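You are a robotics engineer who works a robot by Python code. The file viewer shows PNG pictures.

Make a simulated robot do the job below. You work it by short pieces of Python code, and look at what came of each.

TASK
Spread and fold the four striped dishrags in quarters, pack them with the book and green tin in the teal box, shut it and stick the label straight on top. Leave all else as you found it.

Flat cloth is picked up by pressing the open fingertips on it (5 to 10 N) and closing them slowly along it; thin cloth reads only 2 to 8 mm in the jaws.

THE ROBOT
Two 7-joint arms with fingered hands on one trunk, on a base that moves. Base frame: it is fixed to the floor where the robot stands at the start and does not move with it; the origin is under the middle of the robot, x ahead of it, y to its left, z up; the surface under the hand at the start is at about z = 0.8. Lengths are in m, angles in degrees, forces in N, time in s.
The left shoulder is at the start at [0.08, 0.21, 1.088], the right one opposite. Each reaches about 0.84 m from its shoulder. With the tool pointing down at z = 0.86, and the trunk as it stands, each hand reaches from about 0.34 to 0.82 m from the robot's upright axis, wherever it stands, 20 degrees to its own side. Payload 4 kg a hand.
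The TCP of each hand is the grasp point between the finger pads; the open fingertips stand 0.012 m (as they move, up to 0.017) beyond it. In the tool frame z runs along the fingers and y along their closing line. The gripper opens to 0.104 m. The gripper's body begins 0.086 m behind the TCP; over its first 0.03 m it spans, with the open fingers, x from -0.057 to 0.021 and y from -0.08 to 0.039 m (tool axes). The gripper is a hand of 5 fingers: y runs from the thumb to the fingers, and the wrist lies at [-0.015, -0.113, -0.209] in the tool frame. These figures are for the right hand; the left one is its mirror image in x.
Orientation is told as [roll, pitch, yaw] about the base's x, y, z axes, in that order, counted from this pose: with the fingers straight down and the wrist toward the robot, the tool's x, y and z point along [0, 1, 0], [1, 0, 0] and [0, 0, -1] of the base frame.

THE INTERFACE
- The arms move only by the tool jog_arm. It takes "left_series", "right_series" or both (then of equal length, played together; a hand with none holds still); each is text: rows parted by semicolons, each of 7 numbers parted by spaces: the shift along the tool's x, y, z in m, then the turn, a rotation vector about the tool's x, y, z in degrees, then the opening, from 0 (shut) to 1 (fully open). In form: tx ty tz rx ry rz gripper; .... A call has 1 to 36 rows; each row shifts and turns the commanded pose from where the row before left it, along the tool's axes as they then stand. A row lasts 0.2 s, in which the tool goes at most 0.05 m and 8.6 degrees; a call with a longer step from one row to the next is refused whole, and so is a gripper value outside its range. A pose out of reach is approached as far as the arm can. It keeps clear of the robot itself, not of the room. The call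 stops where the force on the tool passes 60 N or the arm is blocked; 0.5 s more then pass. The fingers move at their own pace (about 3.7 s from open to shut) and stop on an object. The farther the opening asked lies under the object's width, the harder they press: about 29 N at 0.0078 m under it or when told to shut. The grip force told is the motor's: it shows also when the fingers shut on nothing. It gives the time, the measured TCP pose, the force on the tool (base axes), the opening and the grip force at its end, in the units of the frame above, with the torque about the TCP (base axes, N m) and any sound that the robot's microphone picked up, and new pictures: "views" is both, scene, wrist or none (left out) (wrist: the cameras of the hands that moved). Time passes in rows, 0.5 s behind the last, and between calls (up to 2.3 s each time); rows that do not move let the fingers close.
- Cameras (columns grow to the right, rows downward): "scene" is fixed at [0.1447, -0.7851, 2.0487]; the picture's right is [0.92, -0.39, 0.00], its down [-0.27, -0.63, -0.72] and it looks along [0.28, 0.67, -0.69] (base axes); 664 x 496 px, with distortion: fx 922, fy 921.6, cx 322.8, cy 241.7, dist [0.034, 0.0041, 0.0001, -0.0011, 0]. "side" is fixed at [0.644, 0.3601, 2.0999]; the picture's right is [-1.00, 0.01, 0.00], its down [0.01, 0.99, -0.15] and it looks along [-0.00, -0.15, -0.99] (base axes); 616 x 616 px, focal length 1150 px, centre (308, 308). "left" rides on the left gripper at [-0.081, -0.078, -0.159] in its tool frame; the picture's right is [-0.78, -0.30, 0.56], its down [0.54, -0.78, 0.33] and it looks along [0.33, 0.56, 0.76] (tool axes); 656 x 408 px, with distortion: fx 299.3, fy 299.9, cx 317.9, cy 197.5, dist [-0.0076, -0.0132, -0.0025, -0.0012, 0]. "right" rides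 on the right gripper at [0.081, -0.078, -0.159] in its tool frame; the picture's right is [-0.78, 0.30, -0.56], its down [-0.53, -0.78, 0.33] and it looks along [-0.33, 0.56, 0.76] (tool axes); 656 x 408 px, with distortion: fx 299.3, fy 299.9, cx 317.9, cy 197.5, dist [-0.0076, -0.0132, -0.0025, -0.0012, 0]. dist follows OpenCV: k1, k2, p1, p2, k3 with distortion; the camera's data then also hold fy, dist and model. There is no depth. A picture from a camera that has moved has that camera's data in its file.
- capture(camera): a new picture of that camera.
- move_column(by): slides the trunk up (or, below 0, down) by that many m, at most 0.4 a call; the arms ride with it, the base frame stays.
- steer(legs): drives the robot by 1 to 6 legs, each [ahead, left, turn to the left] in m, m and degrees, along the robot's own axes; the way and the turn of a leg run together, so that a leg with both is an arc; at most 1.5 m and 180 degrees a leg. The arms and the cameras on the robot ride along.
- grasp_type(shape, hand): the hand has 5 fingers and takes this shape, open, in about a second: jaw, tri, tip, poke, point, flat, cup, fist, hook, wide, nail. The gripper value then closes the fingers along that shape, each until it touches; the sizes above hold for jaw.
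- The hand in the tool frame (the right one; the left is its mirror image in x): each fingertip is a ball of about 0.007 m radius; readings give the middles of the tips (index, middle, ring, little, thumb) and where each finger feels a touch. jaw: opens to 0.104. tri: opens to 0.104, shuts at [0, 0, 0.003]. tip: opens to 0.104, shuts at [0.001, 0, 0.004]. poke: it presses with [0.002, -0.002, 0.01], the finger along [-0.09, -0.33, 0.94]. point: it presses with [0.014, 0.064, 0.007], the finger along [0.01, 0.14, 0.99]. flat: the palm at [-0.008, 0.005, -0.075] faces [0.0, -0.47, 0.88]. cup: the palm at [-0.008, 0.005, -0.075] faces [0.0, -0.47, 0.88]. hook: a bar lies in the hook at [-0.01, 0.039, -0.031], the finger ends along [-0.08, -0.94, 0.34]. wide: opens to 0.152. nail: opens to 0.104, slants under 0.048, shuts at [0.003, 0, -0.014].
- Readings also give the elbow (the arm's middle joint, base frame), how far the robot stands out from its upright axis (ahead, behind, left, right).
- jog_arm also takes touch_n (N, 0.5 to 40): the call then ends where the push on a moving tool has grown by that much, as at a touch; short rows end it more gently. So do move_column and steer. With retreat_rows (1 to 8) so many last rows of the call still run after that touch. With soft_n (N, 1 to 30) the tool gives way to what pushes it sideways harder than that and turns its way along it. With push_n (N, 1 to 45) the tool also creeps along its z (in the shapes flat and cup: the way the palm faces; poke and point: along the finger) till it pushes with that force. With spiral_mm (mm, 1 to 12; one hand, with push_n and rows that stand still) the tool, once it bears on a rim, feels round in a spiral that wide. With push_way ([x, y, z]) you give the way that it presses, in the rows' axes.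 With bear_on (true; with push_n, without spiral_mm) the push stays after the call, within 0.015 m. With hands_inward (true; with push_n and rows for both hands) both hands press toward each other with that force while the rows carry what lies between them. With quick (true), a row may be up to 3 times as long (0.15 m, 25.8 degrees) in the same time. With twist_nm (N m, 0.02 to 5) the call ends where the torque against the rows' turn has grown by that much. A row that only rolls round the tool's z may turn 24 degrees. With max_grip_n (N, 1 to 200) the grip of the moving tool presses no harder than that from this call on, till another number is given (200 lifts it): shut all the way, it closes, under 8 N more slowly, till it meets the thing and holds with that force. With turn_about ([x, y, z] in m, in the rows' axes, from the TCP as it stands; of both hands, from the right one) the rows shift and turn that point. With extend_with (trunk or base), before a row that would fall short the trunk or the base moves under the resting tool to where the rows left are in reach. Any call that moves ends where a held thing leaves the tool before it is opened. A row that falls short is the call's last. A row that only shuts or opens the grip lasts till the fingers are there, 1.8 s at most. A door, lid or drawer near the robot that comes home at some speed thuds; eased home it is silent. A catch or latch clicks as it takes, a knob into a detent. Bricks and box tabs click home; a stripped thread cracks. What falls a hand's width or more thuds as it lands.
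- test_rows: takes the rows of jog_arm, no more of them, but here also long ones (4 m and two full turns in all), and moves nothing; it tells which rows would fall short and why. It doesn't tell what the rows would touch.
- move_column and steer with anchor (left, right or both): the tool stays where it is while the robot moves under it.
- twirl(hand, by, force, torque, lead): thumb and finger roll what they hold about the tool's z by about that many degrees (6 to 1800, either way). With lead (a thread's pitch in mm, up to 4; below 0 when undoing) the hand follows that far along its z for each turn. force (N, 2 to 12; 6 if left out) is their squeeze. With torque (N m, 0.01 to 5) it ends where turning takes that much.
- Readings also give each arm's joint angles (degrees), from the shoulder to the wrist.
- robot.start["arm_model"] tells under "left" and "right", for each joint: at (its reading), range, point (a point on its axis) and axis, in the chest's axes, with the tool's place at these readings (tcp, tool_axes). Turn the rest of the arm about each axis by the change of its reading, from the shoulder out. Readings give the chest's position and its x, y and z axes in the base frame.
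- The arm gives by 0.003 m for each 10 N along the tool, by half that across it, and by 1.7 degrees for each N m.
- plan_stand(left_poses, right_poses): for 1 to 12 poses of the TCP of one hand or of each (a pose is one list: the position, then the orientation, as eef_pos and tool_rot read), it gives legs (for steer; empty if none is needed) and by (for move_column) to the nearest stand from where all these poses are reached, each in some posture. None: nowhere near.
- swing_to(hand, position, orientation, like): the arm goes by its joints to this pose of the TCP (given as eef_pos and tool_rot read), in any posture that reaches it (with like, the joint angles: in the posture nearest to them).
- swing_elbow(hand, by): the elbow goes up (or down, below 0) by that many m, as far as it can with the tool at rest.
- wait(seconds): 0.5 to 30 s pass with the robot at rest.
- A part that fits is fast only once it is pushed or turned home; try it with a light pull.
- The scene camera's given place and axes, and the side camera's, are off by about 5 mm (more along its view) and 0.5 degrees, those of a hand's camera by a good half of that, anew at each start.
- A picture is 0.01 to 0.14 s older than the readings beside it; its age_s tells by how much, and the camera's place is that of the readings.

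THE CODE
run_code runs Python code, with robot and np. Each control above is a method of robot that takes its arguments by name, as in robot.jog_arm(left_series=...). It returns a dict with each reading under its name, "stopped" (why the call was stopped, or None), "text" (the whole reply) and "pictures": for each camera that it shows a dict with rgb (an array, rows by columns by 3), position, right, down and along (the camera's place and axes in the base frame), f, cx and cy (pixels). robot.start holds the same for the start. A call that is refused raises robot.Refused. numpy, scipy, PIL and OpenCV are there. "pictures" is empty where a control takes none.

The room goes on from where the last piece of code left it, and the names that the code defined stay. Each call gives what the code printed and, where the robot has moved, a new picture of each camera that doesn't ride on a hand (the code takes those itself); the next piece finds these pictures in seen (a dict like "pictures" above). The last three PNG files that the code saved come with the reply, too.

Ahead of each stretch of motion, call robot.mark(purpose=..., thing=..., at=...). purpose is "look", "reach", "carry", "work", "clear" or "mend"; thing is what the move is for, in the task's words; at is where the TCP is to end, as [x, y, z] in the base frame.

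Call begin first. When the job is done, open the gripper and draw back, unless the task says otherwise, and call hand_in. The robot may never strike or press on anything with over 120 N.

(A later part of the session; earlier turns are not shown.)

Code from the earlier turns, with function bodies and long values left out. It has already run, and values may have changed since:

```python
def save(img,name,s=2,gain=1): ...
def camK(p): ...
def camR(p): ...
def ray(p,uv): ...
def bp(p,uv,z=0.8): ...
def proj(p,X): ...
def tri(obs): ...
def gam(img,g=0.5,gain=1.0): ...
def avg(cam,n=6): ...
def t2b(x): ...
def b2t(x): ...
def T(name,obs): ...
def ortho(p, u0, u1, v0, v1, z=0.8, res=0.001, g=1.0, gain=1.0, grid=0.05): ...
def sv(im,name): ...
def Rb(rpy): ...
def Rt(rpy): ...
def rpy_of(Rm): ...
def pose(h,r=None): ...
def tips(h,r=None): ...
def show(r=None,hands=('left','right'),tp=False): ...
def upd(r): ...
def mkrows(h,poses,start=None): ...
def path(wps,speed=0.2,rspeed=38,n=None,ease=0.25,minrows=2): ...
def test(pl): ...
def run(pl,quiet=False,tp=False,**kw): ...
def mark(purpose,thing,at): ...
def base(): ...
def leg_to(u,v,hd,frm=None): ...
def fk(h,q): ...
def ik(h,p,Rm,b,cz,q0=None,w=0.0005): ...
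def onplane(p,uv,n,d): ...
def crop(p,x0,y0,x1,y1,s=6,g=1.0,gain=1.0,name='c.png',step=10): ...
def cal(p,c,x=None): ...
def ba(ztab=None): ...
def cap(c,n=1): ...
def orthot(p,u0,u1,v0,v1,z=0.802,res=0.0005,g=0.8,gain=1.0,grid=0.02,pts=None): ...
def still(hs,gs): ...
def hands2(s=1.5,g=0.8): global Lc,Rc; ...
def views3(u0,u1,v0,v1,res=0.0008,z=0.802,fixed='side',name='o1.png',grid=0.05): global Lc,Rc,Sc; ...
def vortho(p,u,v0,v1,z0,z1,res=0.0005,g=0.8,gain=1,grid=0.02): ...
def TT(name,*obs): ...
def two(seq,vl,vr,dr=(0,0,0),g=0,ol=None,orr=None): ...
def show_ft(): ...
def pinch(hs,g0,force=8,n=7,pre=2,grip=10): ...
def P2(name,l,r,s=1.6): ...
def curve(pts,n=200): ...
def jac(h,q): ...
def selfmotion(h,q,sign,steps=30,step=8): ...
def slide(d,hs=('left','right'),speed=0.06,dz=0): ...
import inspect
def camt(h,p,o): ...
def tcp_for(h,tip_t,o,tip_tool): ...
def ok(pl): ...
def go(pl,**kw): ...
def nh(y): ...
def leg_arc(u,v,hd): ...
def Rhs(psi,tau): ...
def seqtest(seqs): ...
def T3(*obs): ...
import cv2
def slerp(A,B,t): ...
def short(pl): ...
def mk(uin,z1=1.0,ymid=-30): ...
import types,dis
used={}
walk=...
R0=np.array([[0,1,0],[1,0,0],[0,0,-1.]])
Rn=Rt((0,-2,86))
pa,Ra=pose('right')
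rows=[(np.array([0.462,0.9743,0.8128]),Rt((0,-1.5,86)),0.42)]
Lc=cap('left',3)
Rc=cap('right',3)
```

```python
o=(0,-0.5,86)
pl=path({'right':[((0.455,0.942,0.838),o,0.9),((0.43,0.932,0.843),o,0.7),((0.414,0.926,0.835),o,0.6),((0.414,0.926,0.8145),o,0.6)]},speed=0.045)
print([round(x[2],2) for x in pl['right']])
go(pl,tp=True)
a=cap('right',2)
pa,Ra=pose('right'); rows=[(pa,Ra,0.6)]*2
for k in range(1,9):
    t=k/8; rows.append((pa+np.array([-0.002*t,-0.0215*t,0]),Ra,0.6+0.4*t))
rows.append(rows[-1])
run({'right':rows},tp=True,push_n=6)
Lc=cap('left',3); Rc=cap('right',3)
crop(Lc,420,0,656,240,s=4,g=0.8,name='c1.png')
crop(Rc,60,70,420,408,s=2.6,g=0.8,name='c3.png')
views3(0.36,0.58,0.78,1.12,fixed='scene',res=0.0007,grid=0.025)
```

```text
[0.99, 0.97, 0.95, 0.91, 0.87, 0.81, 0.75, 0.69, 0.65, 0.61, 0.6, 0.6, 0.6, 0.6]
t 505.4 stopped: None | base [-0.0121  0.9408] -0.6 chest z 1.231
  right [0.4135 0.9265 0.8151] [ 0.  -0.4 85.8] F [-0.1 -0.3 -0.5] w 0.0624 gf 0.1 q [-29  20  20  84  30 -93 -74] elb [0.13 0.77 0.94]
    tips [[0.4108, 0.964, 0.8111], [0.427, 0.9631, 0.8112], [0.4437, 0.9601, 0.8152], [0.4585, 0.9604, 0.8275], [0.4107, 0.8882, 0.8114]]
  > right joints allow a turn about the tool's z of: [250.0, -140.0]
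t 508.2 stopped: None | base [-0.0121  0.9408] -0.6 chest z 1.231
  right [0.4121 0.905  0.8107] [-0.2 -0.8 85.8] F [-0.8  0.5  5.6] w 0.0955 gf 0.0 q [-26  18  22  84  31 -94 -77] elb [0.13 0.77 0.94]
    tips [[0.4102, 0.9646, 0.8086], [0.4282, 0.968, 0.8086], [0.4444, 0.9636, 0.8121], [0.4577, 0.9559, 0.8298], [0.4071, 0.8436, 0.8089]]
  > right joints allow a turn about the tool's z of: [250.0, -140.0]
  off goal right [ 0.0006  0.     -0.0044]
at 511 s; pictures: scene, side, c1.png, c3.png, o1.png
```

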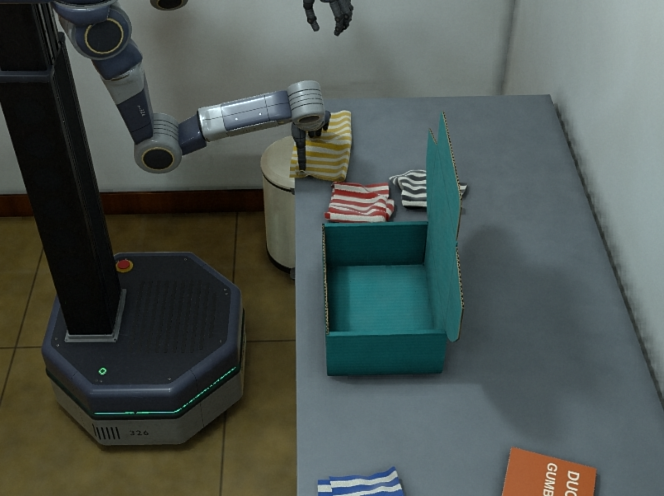

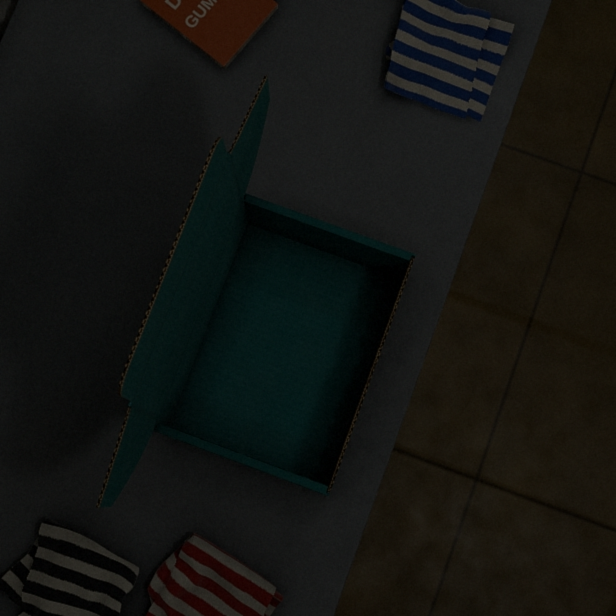

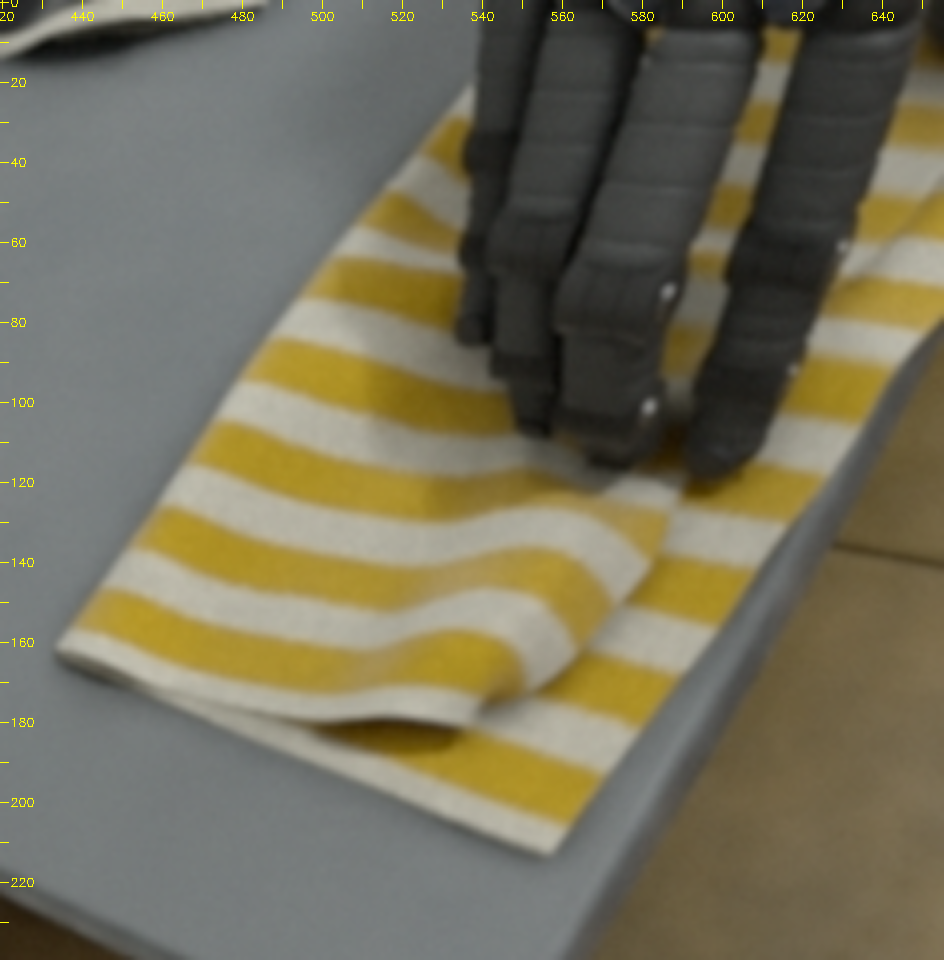

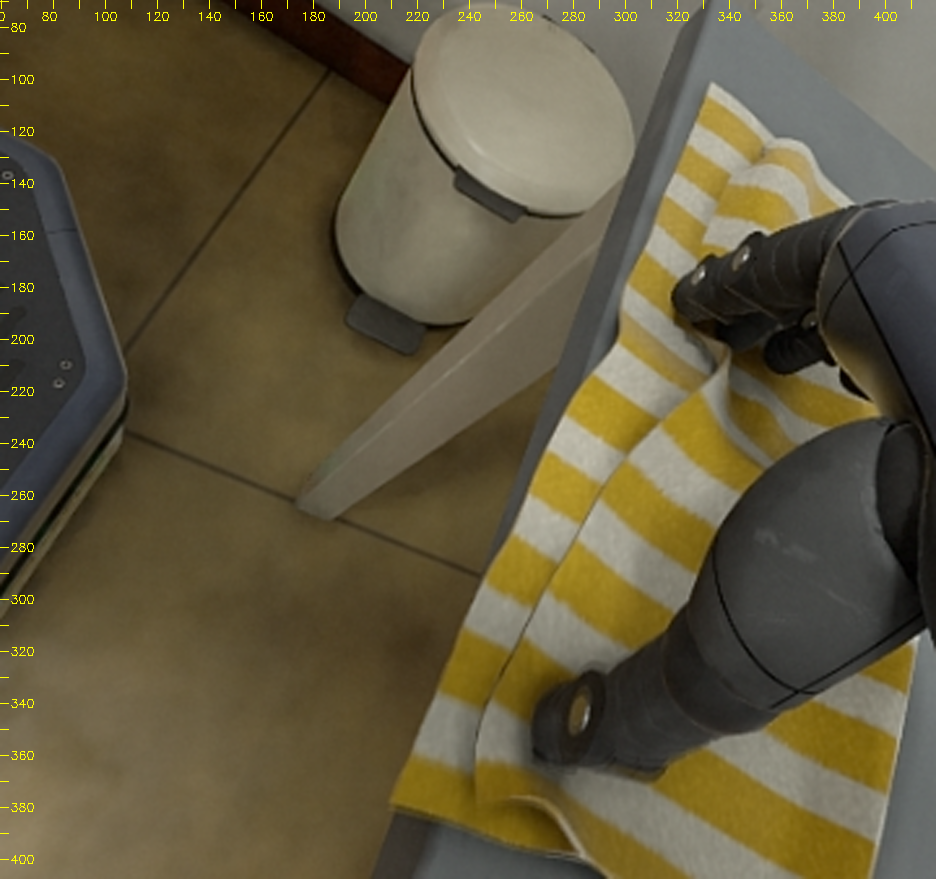

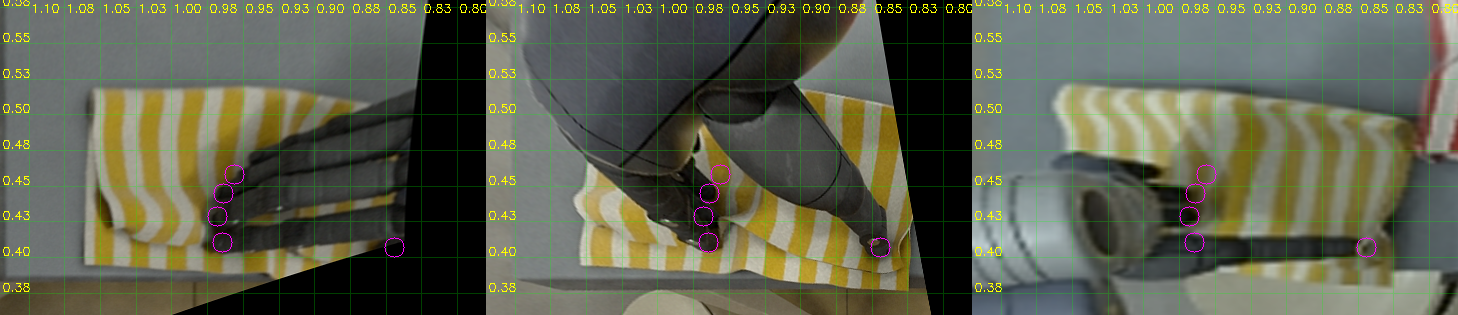

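```python
o=(0,-1.5,86)
pl=path({'right':[((0.415,0.908,0.832),o,0.97),((0.44,0.93,0.84),o,0.9),((0.459,0.945,0.83),o,0.85),((0.459,0.945,0.815),o,0.85)]},speed=0.055)
go(pl,tp=True)
mark('work','yellow striped dishrag',(0.459,0.945,0.95))
pinch(('right',),0.85,force=9,n=12,grip=10)
tp_=np.array(tips('right')); print('gap',np.linalg.norm(tp_[0]-tp_[4])-0.014,np.linalg.norm(tp_[1]-tp_[4])-0.014)
Lc=cap('left',3); Rc=cap('right',3)
crop(Lc,420,0,656,240,s=4,g=0.8,name='c1.png')
crop(Rc,100,90,420,408,s=2.8,g=0.8,name='c3.png')
```

```text
t 516.2 stopped: None | base [-0.0121  0.9408] -0.6 chest z 1.231
  right [0.4583 0.9451 0.8129] [ 0.3 -1.  86.4] F [0.3 0.1 3.3] w 0.0882 gf 0.0 q [-26  28  19  71  28 -90 -76] elb [0.17 0.79 0.96]
    tips [[0.4552, 0.9966, 0.8101], [0.4729, 0.9965, 0.8096], [0.4878, 0.9952, 0.814], [0.5034, 0.9929, 0.8299], [0.4553, 0.8933, 0.8089]]
  > right joints allow a turn about the tool's z of: [230.0, -110.0]
  off goal right [-0.0007  0.0001 -0.0021]
t 520.1 stopped: None | base [-0.0121  0.9408] -0.6 chest z 1.231
  right [0.4591 0.9467 0.811 ] [ 0.1 -1.6 86.4] F [1.9 1.8 9.3] w 0.0174 gf 10.2 q [-26  28  19  71  29 -89 -76] elb [0.17 0.79 0.96]
    tips [[0.4542, 0.9576, 0.8091], [0.4713, 0.9599, 0.8088], [0.4865, 0.9558, 0.8111], [0.5028, 0.9567, 0.8238], [0.457, 0.9386, 0.8113]]
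  > left_mean force: [-0.45, 1.46, 0.56]
  > right_mean force: [0.16, -0.26, 8.16]
  > right joints allow a turn about the tool's z of: [220.0, -100.0]
gap 0.0053126901285139565 0.011776539721227148
at 520 s; pictures: scene, side, c1.png, c3.png
```

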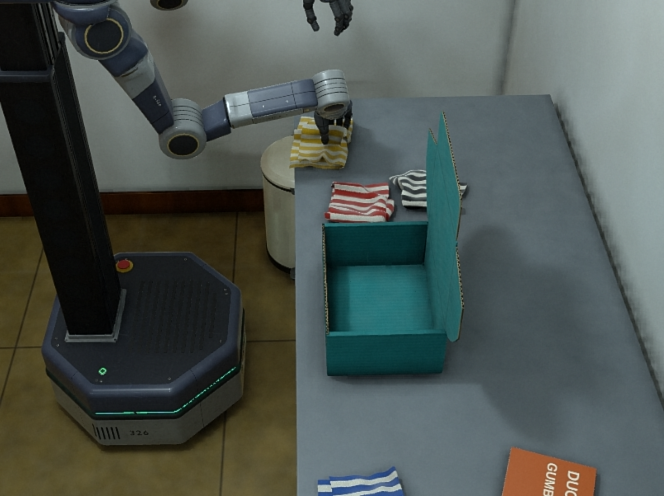

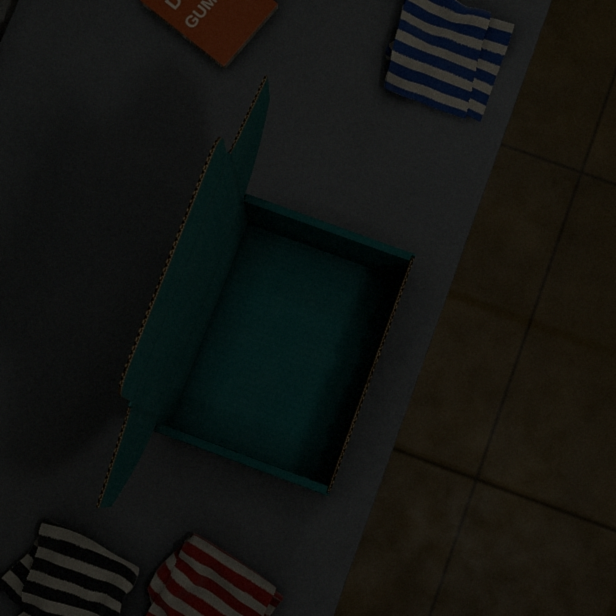

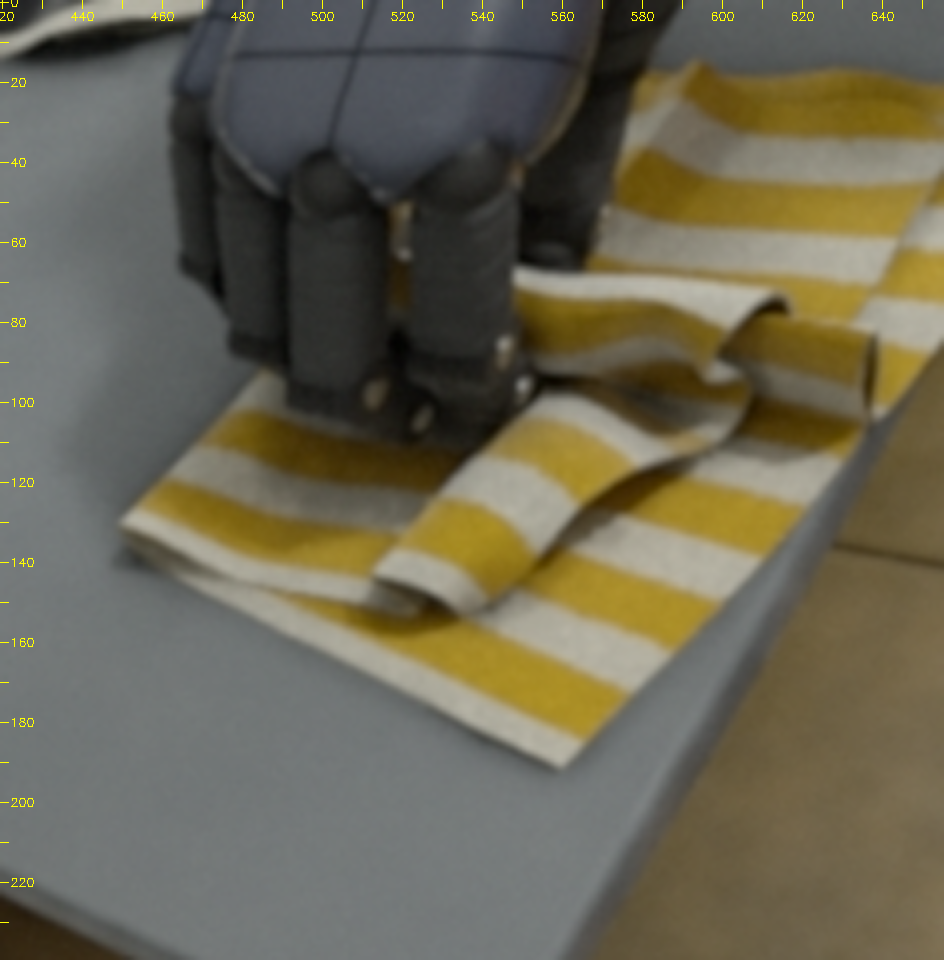

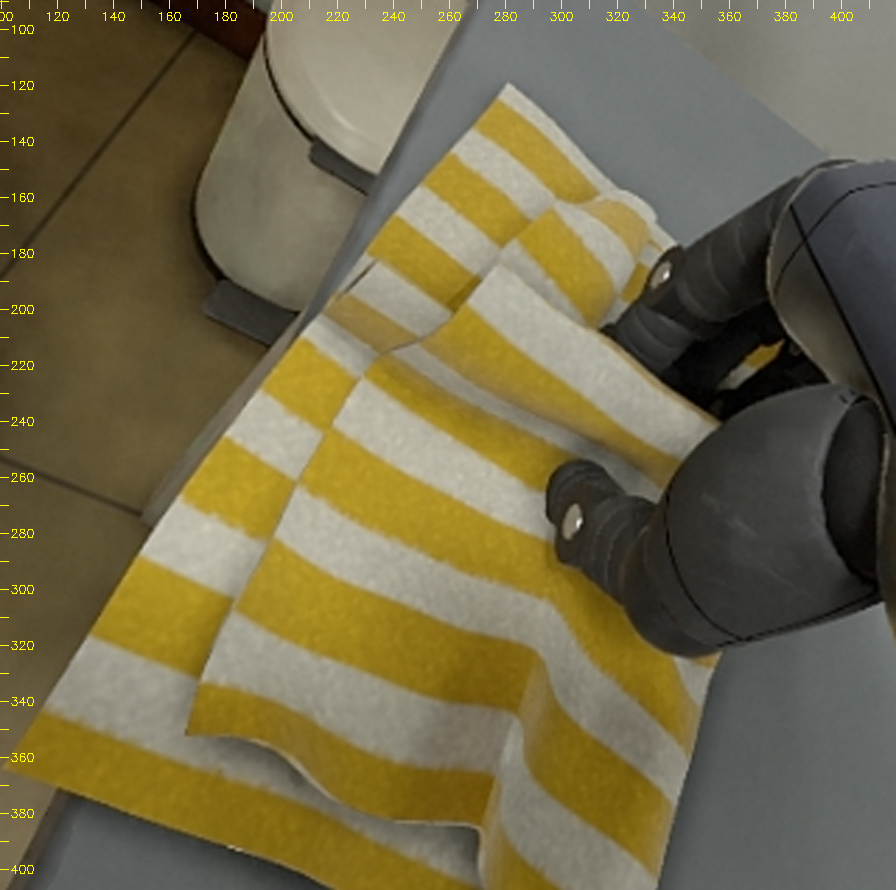

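```python
pl=path({'right':[((0.468,0.946,0.875),(0,-2,87),0)]},speed=0.06)
go(pl,tp=True)
tp_=np.array(tips('right')); print('gap',np.linalg.norm(tp_[0]-tp_[4])-0.014,np.linalg.norm(tp_[1]-tp_[4])-0.014)
Lc=cap('left',3); Rc=cap('right',3)
crop(Lc,430,0,656,220,s=4,g=0.8,name='c1.png')
crop(Rc,100,130,360,408,s=3,g=0.8,name='c3.png')
```

```text
t 522.2 stopped: None | base [-0.0121  0.9408] -0.6 chest z 1.231
  right [0.4677 0.9445 0.87  ] [ 0.2 -1.4 86.9] F [ 0.2 -1.3 -3.1] w 0.0087 gf 9.7 q [-25  33  18  75  28 -98 -72] elb [0.2  0.8  0.97]
    tips [[0.4618, 0.9532, 0.8678], [0.4789, 0.9533, 0.8672], [0.4952, 0.9495, 0.8707], [0.5103, 0.9495, 0.8819], [0.4663, 0.9377, 0.8691]]
  > right joints allow a turn about the tool's z of: [230.0, -120.0]
  off goal right [-0.0003 -0.0015 -0.005 ]
gap 0.0021870318465122083 0.006173497465734644
at 522 s; pictures: scene, side, c1.png, c3.png
```

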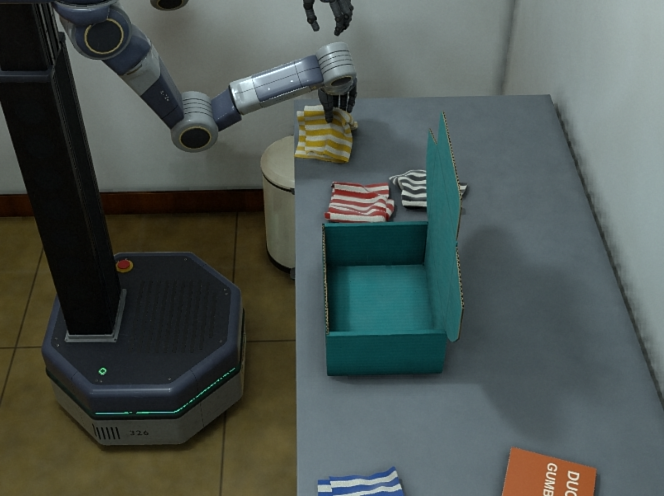

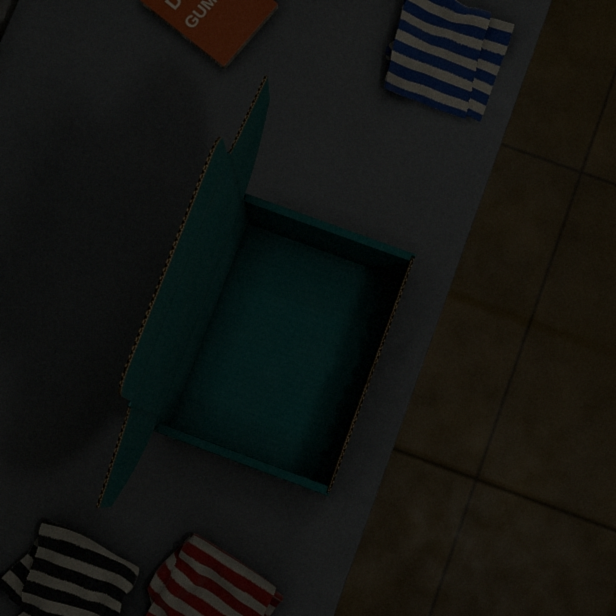

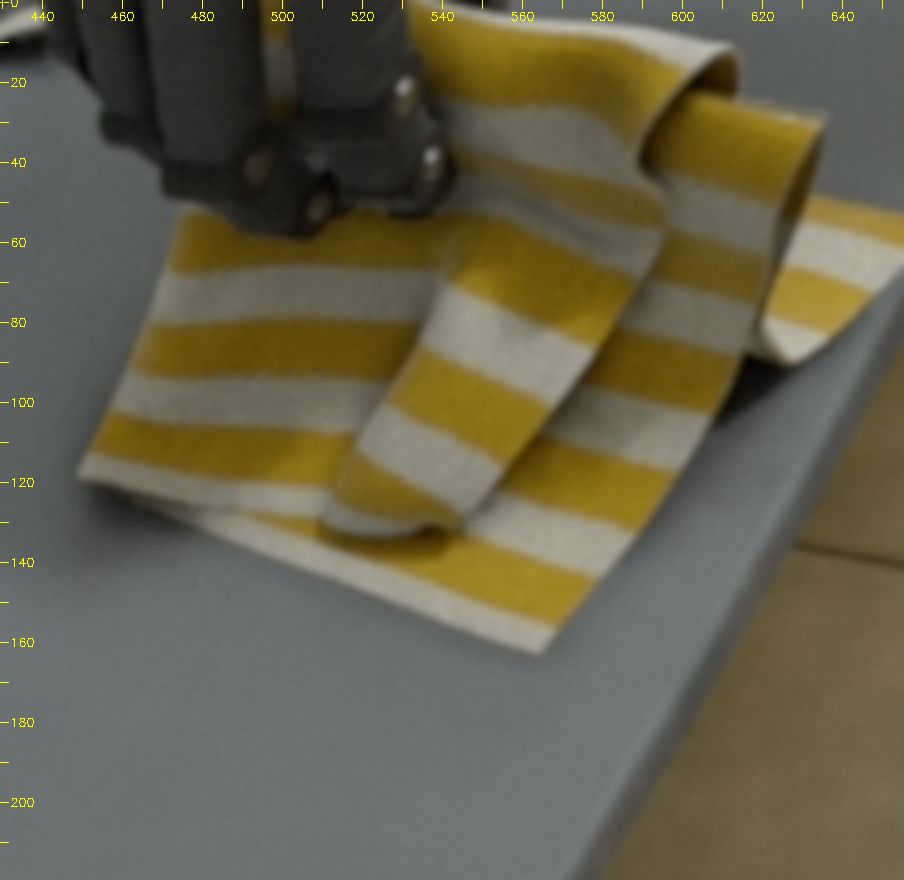

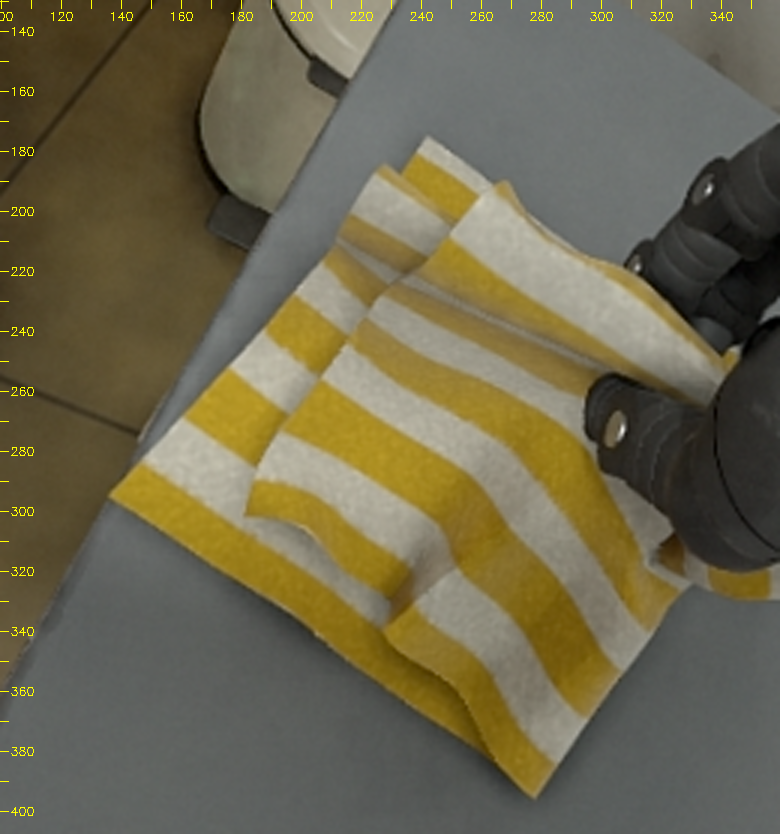

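```python
pl=path({'right':[((0.48,0.945,0.95),(0,-2,88),0),((0.497,0.94,1.02),(0,-4,90),0)],'left':[((0.43,1.22,0.97),(0,-8,-30),0.41),((0.38,1.26,1.0),(0,-8,-35),0.41)]},speed=0.13)
mark('carry','yellow striped dishrag',(0.55,0.45,0.83))
go(pl)
r=upd(robot.steer(legs=[leg_arc(0.04,0.53,0)])); show()
hands2(1.0)
Sd=cap('side',4); crop(Sd,100,150,450,520,s=2.5,g=0.6,gain=2.5,name='c1.png')
Sc=cap('scene',3); crop(Sc,300,120,480,380,s=3.5,name='c2.png')
```

```text
t 524.3 stopped: None | base [-0.0121  0.9408] -0.6 chest z 1.2308
  right [0.4965 0.9401 1.0203] [ 0.1 -4.1 89.6] F [ 0.6 -0.4 -0.8] w 0.007 gf 9.9 q [ -22   53   18   74   29 -115  -65] elb [0.27 0.82 1.03]
  left [0.3791 1.2604 0.9998] [  0.2  -8.3 -34.7] F [-2.  -0.4  0.8] w 0.0426 gf 0.1 q [ 92  40 -59 115  73 -92 -33] elb [0.04 1.33 0.99]
  > left joints allow a turn about the tool's z of: [170.0, -80.0]
  > right joints allow a turn about the tool's z of: [220.0, -80.0]
t 527.5 stopped: None | base [0.033  0.5292] -0.1 chest z 1.2308
  left [0.4281 0.8527 0.9995] [  0.   -8.2 -34.7] F [-1.3  1.6  1.2] w 0.0426 gf 0.0 q [ 92  40 -59 115  74 -92 -33] elb [0.09 0.92 0.99]
  right [0.5476 0.5342 1.0201] [ 0.1 -4.1 90.1] F [ 0.3 -0.6 -0.6] w 0.007 gf 10.0 q [ -22   53   18   74   29 -115  -65] elb [0.32 0.41 1.03]
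at 529 s; pictures: scene, side, hands.png, c1.png, c2.png
```

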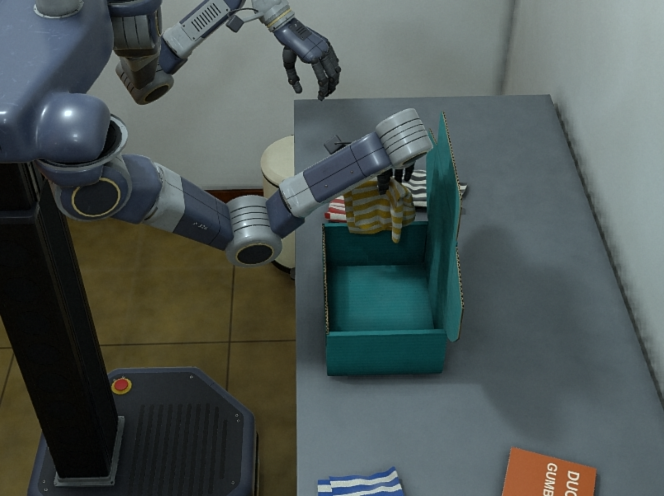

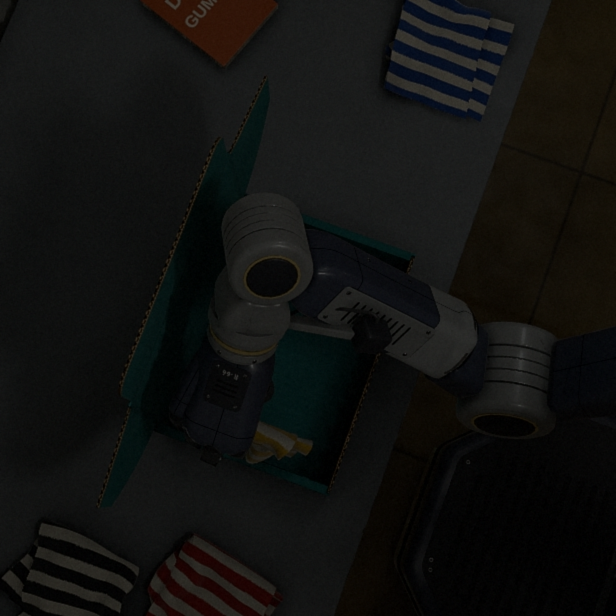

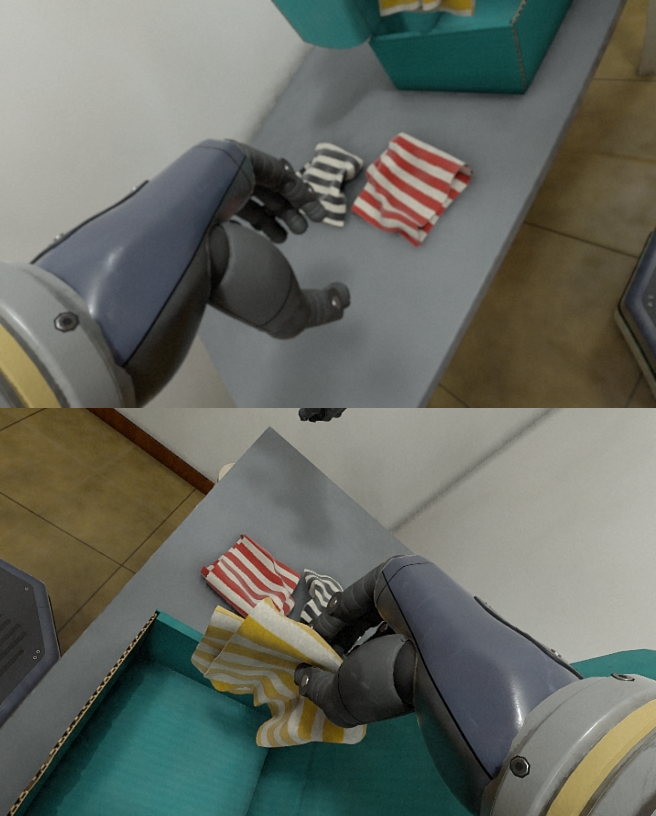

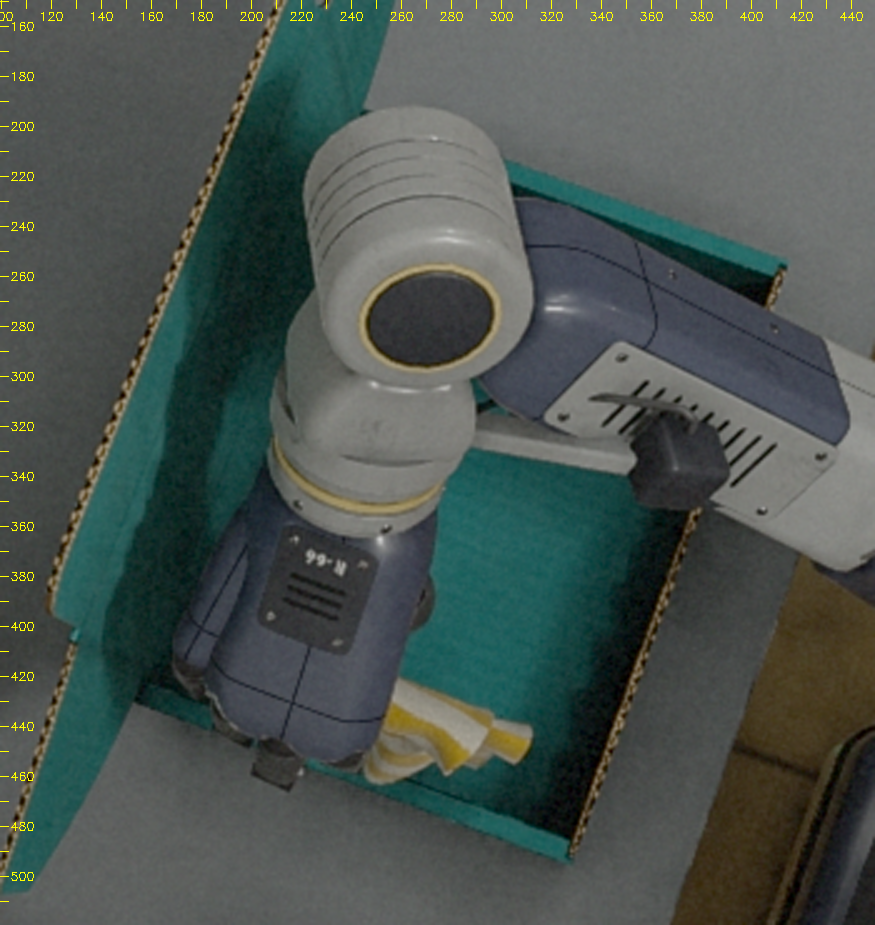

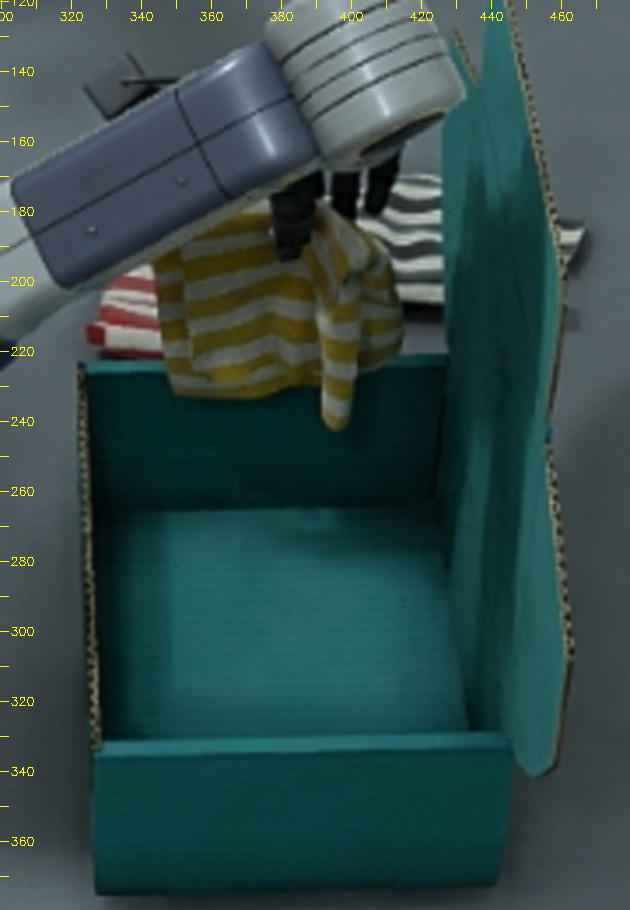

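```python
show()
hands2(1.5)
```

```text
t 527.5 stopped: None | base [0.033  0.5292] -0.1 chest z 1.2308
  left [0.4281 0.8527 0.9995] [  0.   -8.2 -34.7] F [-1.3  1.6  1.2] w 0.0426 gf 0.0 q [ 92  40 -59 115  74 -92 -33] elb [0.09 0.92 0.99]
  right [0.5476 0.5342 1.0201] [ 0.1 -4.1 90.1] F [ 0.3 -0.6 -0.6] w 0.007 gf 10.0 q [ -22   53   18   74   29 -115  -65] elb [0.32 0.41 1.03]
at 529 s; pictures: hands.png
```

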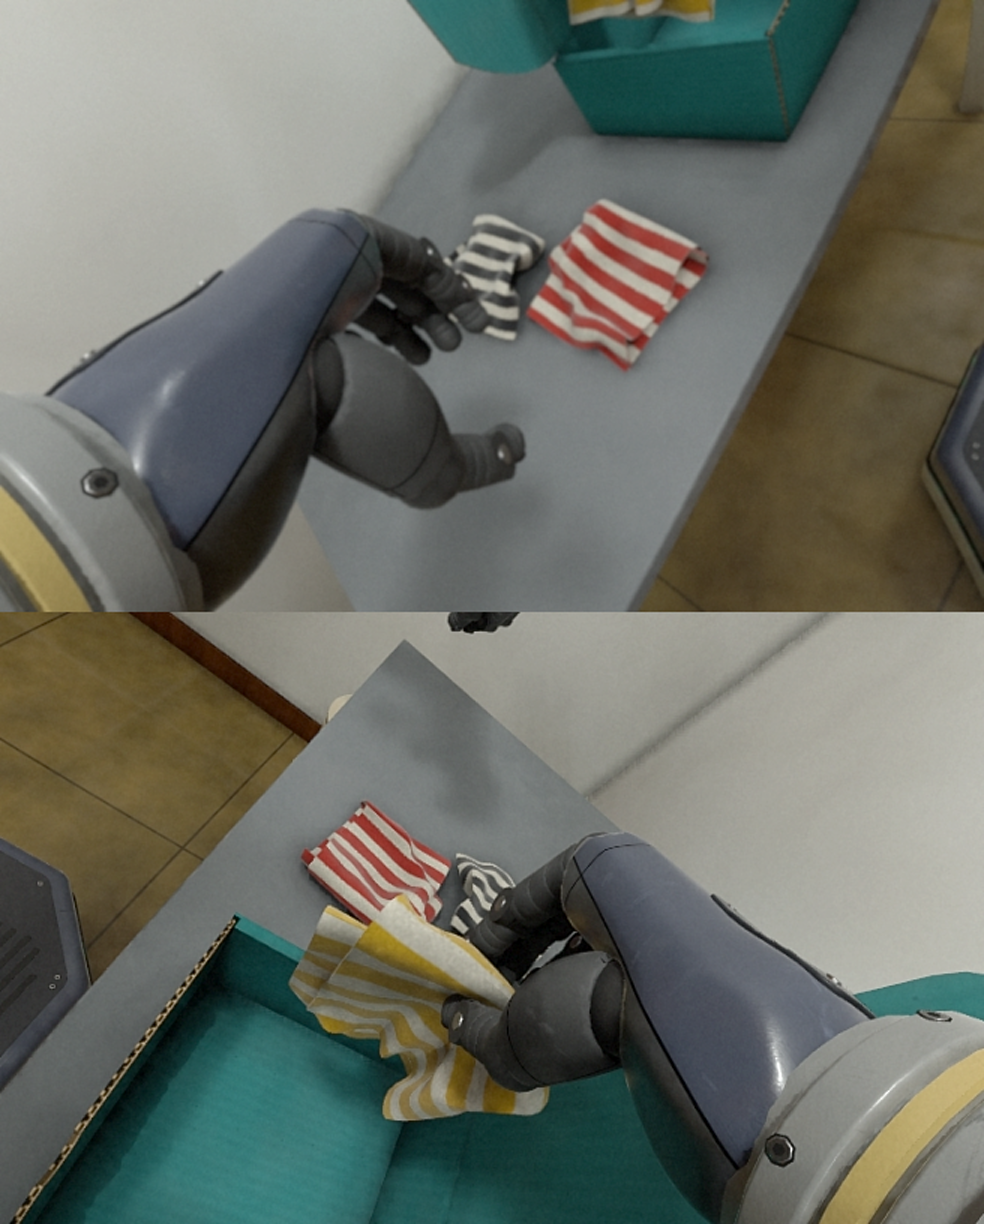

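```python
Sc=cap('scene',3); Sd=cap('side',4)
sv(cv2.resize(gam(Sc['rgb'],0.8),None,fx=1.8,fy=1.8,interpolation=cv2.INTER_CUBIC),'scene.png')
sv(cv2.resize(gam(Sd['rgb'],0.6,2.5),None,fx=1.6,fy=1.6,interpolation=cv2.INTER_CUBIC),'side.png')
pl=path({'right':[((0.553,0.528,0.94),(0,-4,90),None),((0.553,0.518,0.89),(0,-5,90),None),((0.553,0.485,0.852),(0,-9,90),None),((0.553,0.45,0.830),(0,-12,90),None)]},speed=0.12)
print(len(pl['right']),short(pl))
print(tips('right'))
for p,R,g in pl['right'][::2]:
    print(p.round(3),camt('right',p,R).round(3),(p+R@np.array([-0.015,-0.113,-0.209])).round(3))
```

```text
13 every row is in reach
[[0.5411 0.5427 1.0161]
 [0.5587 0.5431 1.0174]
 [0.5742 0.5378 1.0195]
 [0.5905 0.5392 1.0325]
 [0.5466 0.5274 1.0189]]
[0.548 0.534 1.014] [0.468 0.445 1.167] [0.564 0.407 1.214]
[0.551 0.532 0.982] [0.47  0.443 1.135] [0.566 0.405 1.182]
[0.553 0.528 0.94 ] [0.472 0.439 1.094] [0.568 0.401 1.141]
[0.553 0.521 0.898] [0.472 0.43  1.051] [0.568 0.391 1.097]
[0.553 0.499 0.864] [0.472 0.401 1.012] [0.568 0.36  1.057]
[0.553 0.467 0.839] [0.472 0.361 0.981] [0.568 0.318 1.024]
[0.553 0.45  0.83 ] [0.472 0.341 0.969] [0.568 0.296 1.011]
at 529 s; pictures: scene, side, scene.png, side.png
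```

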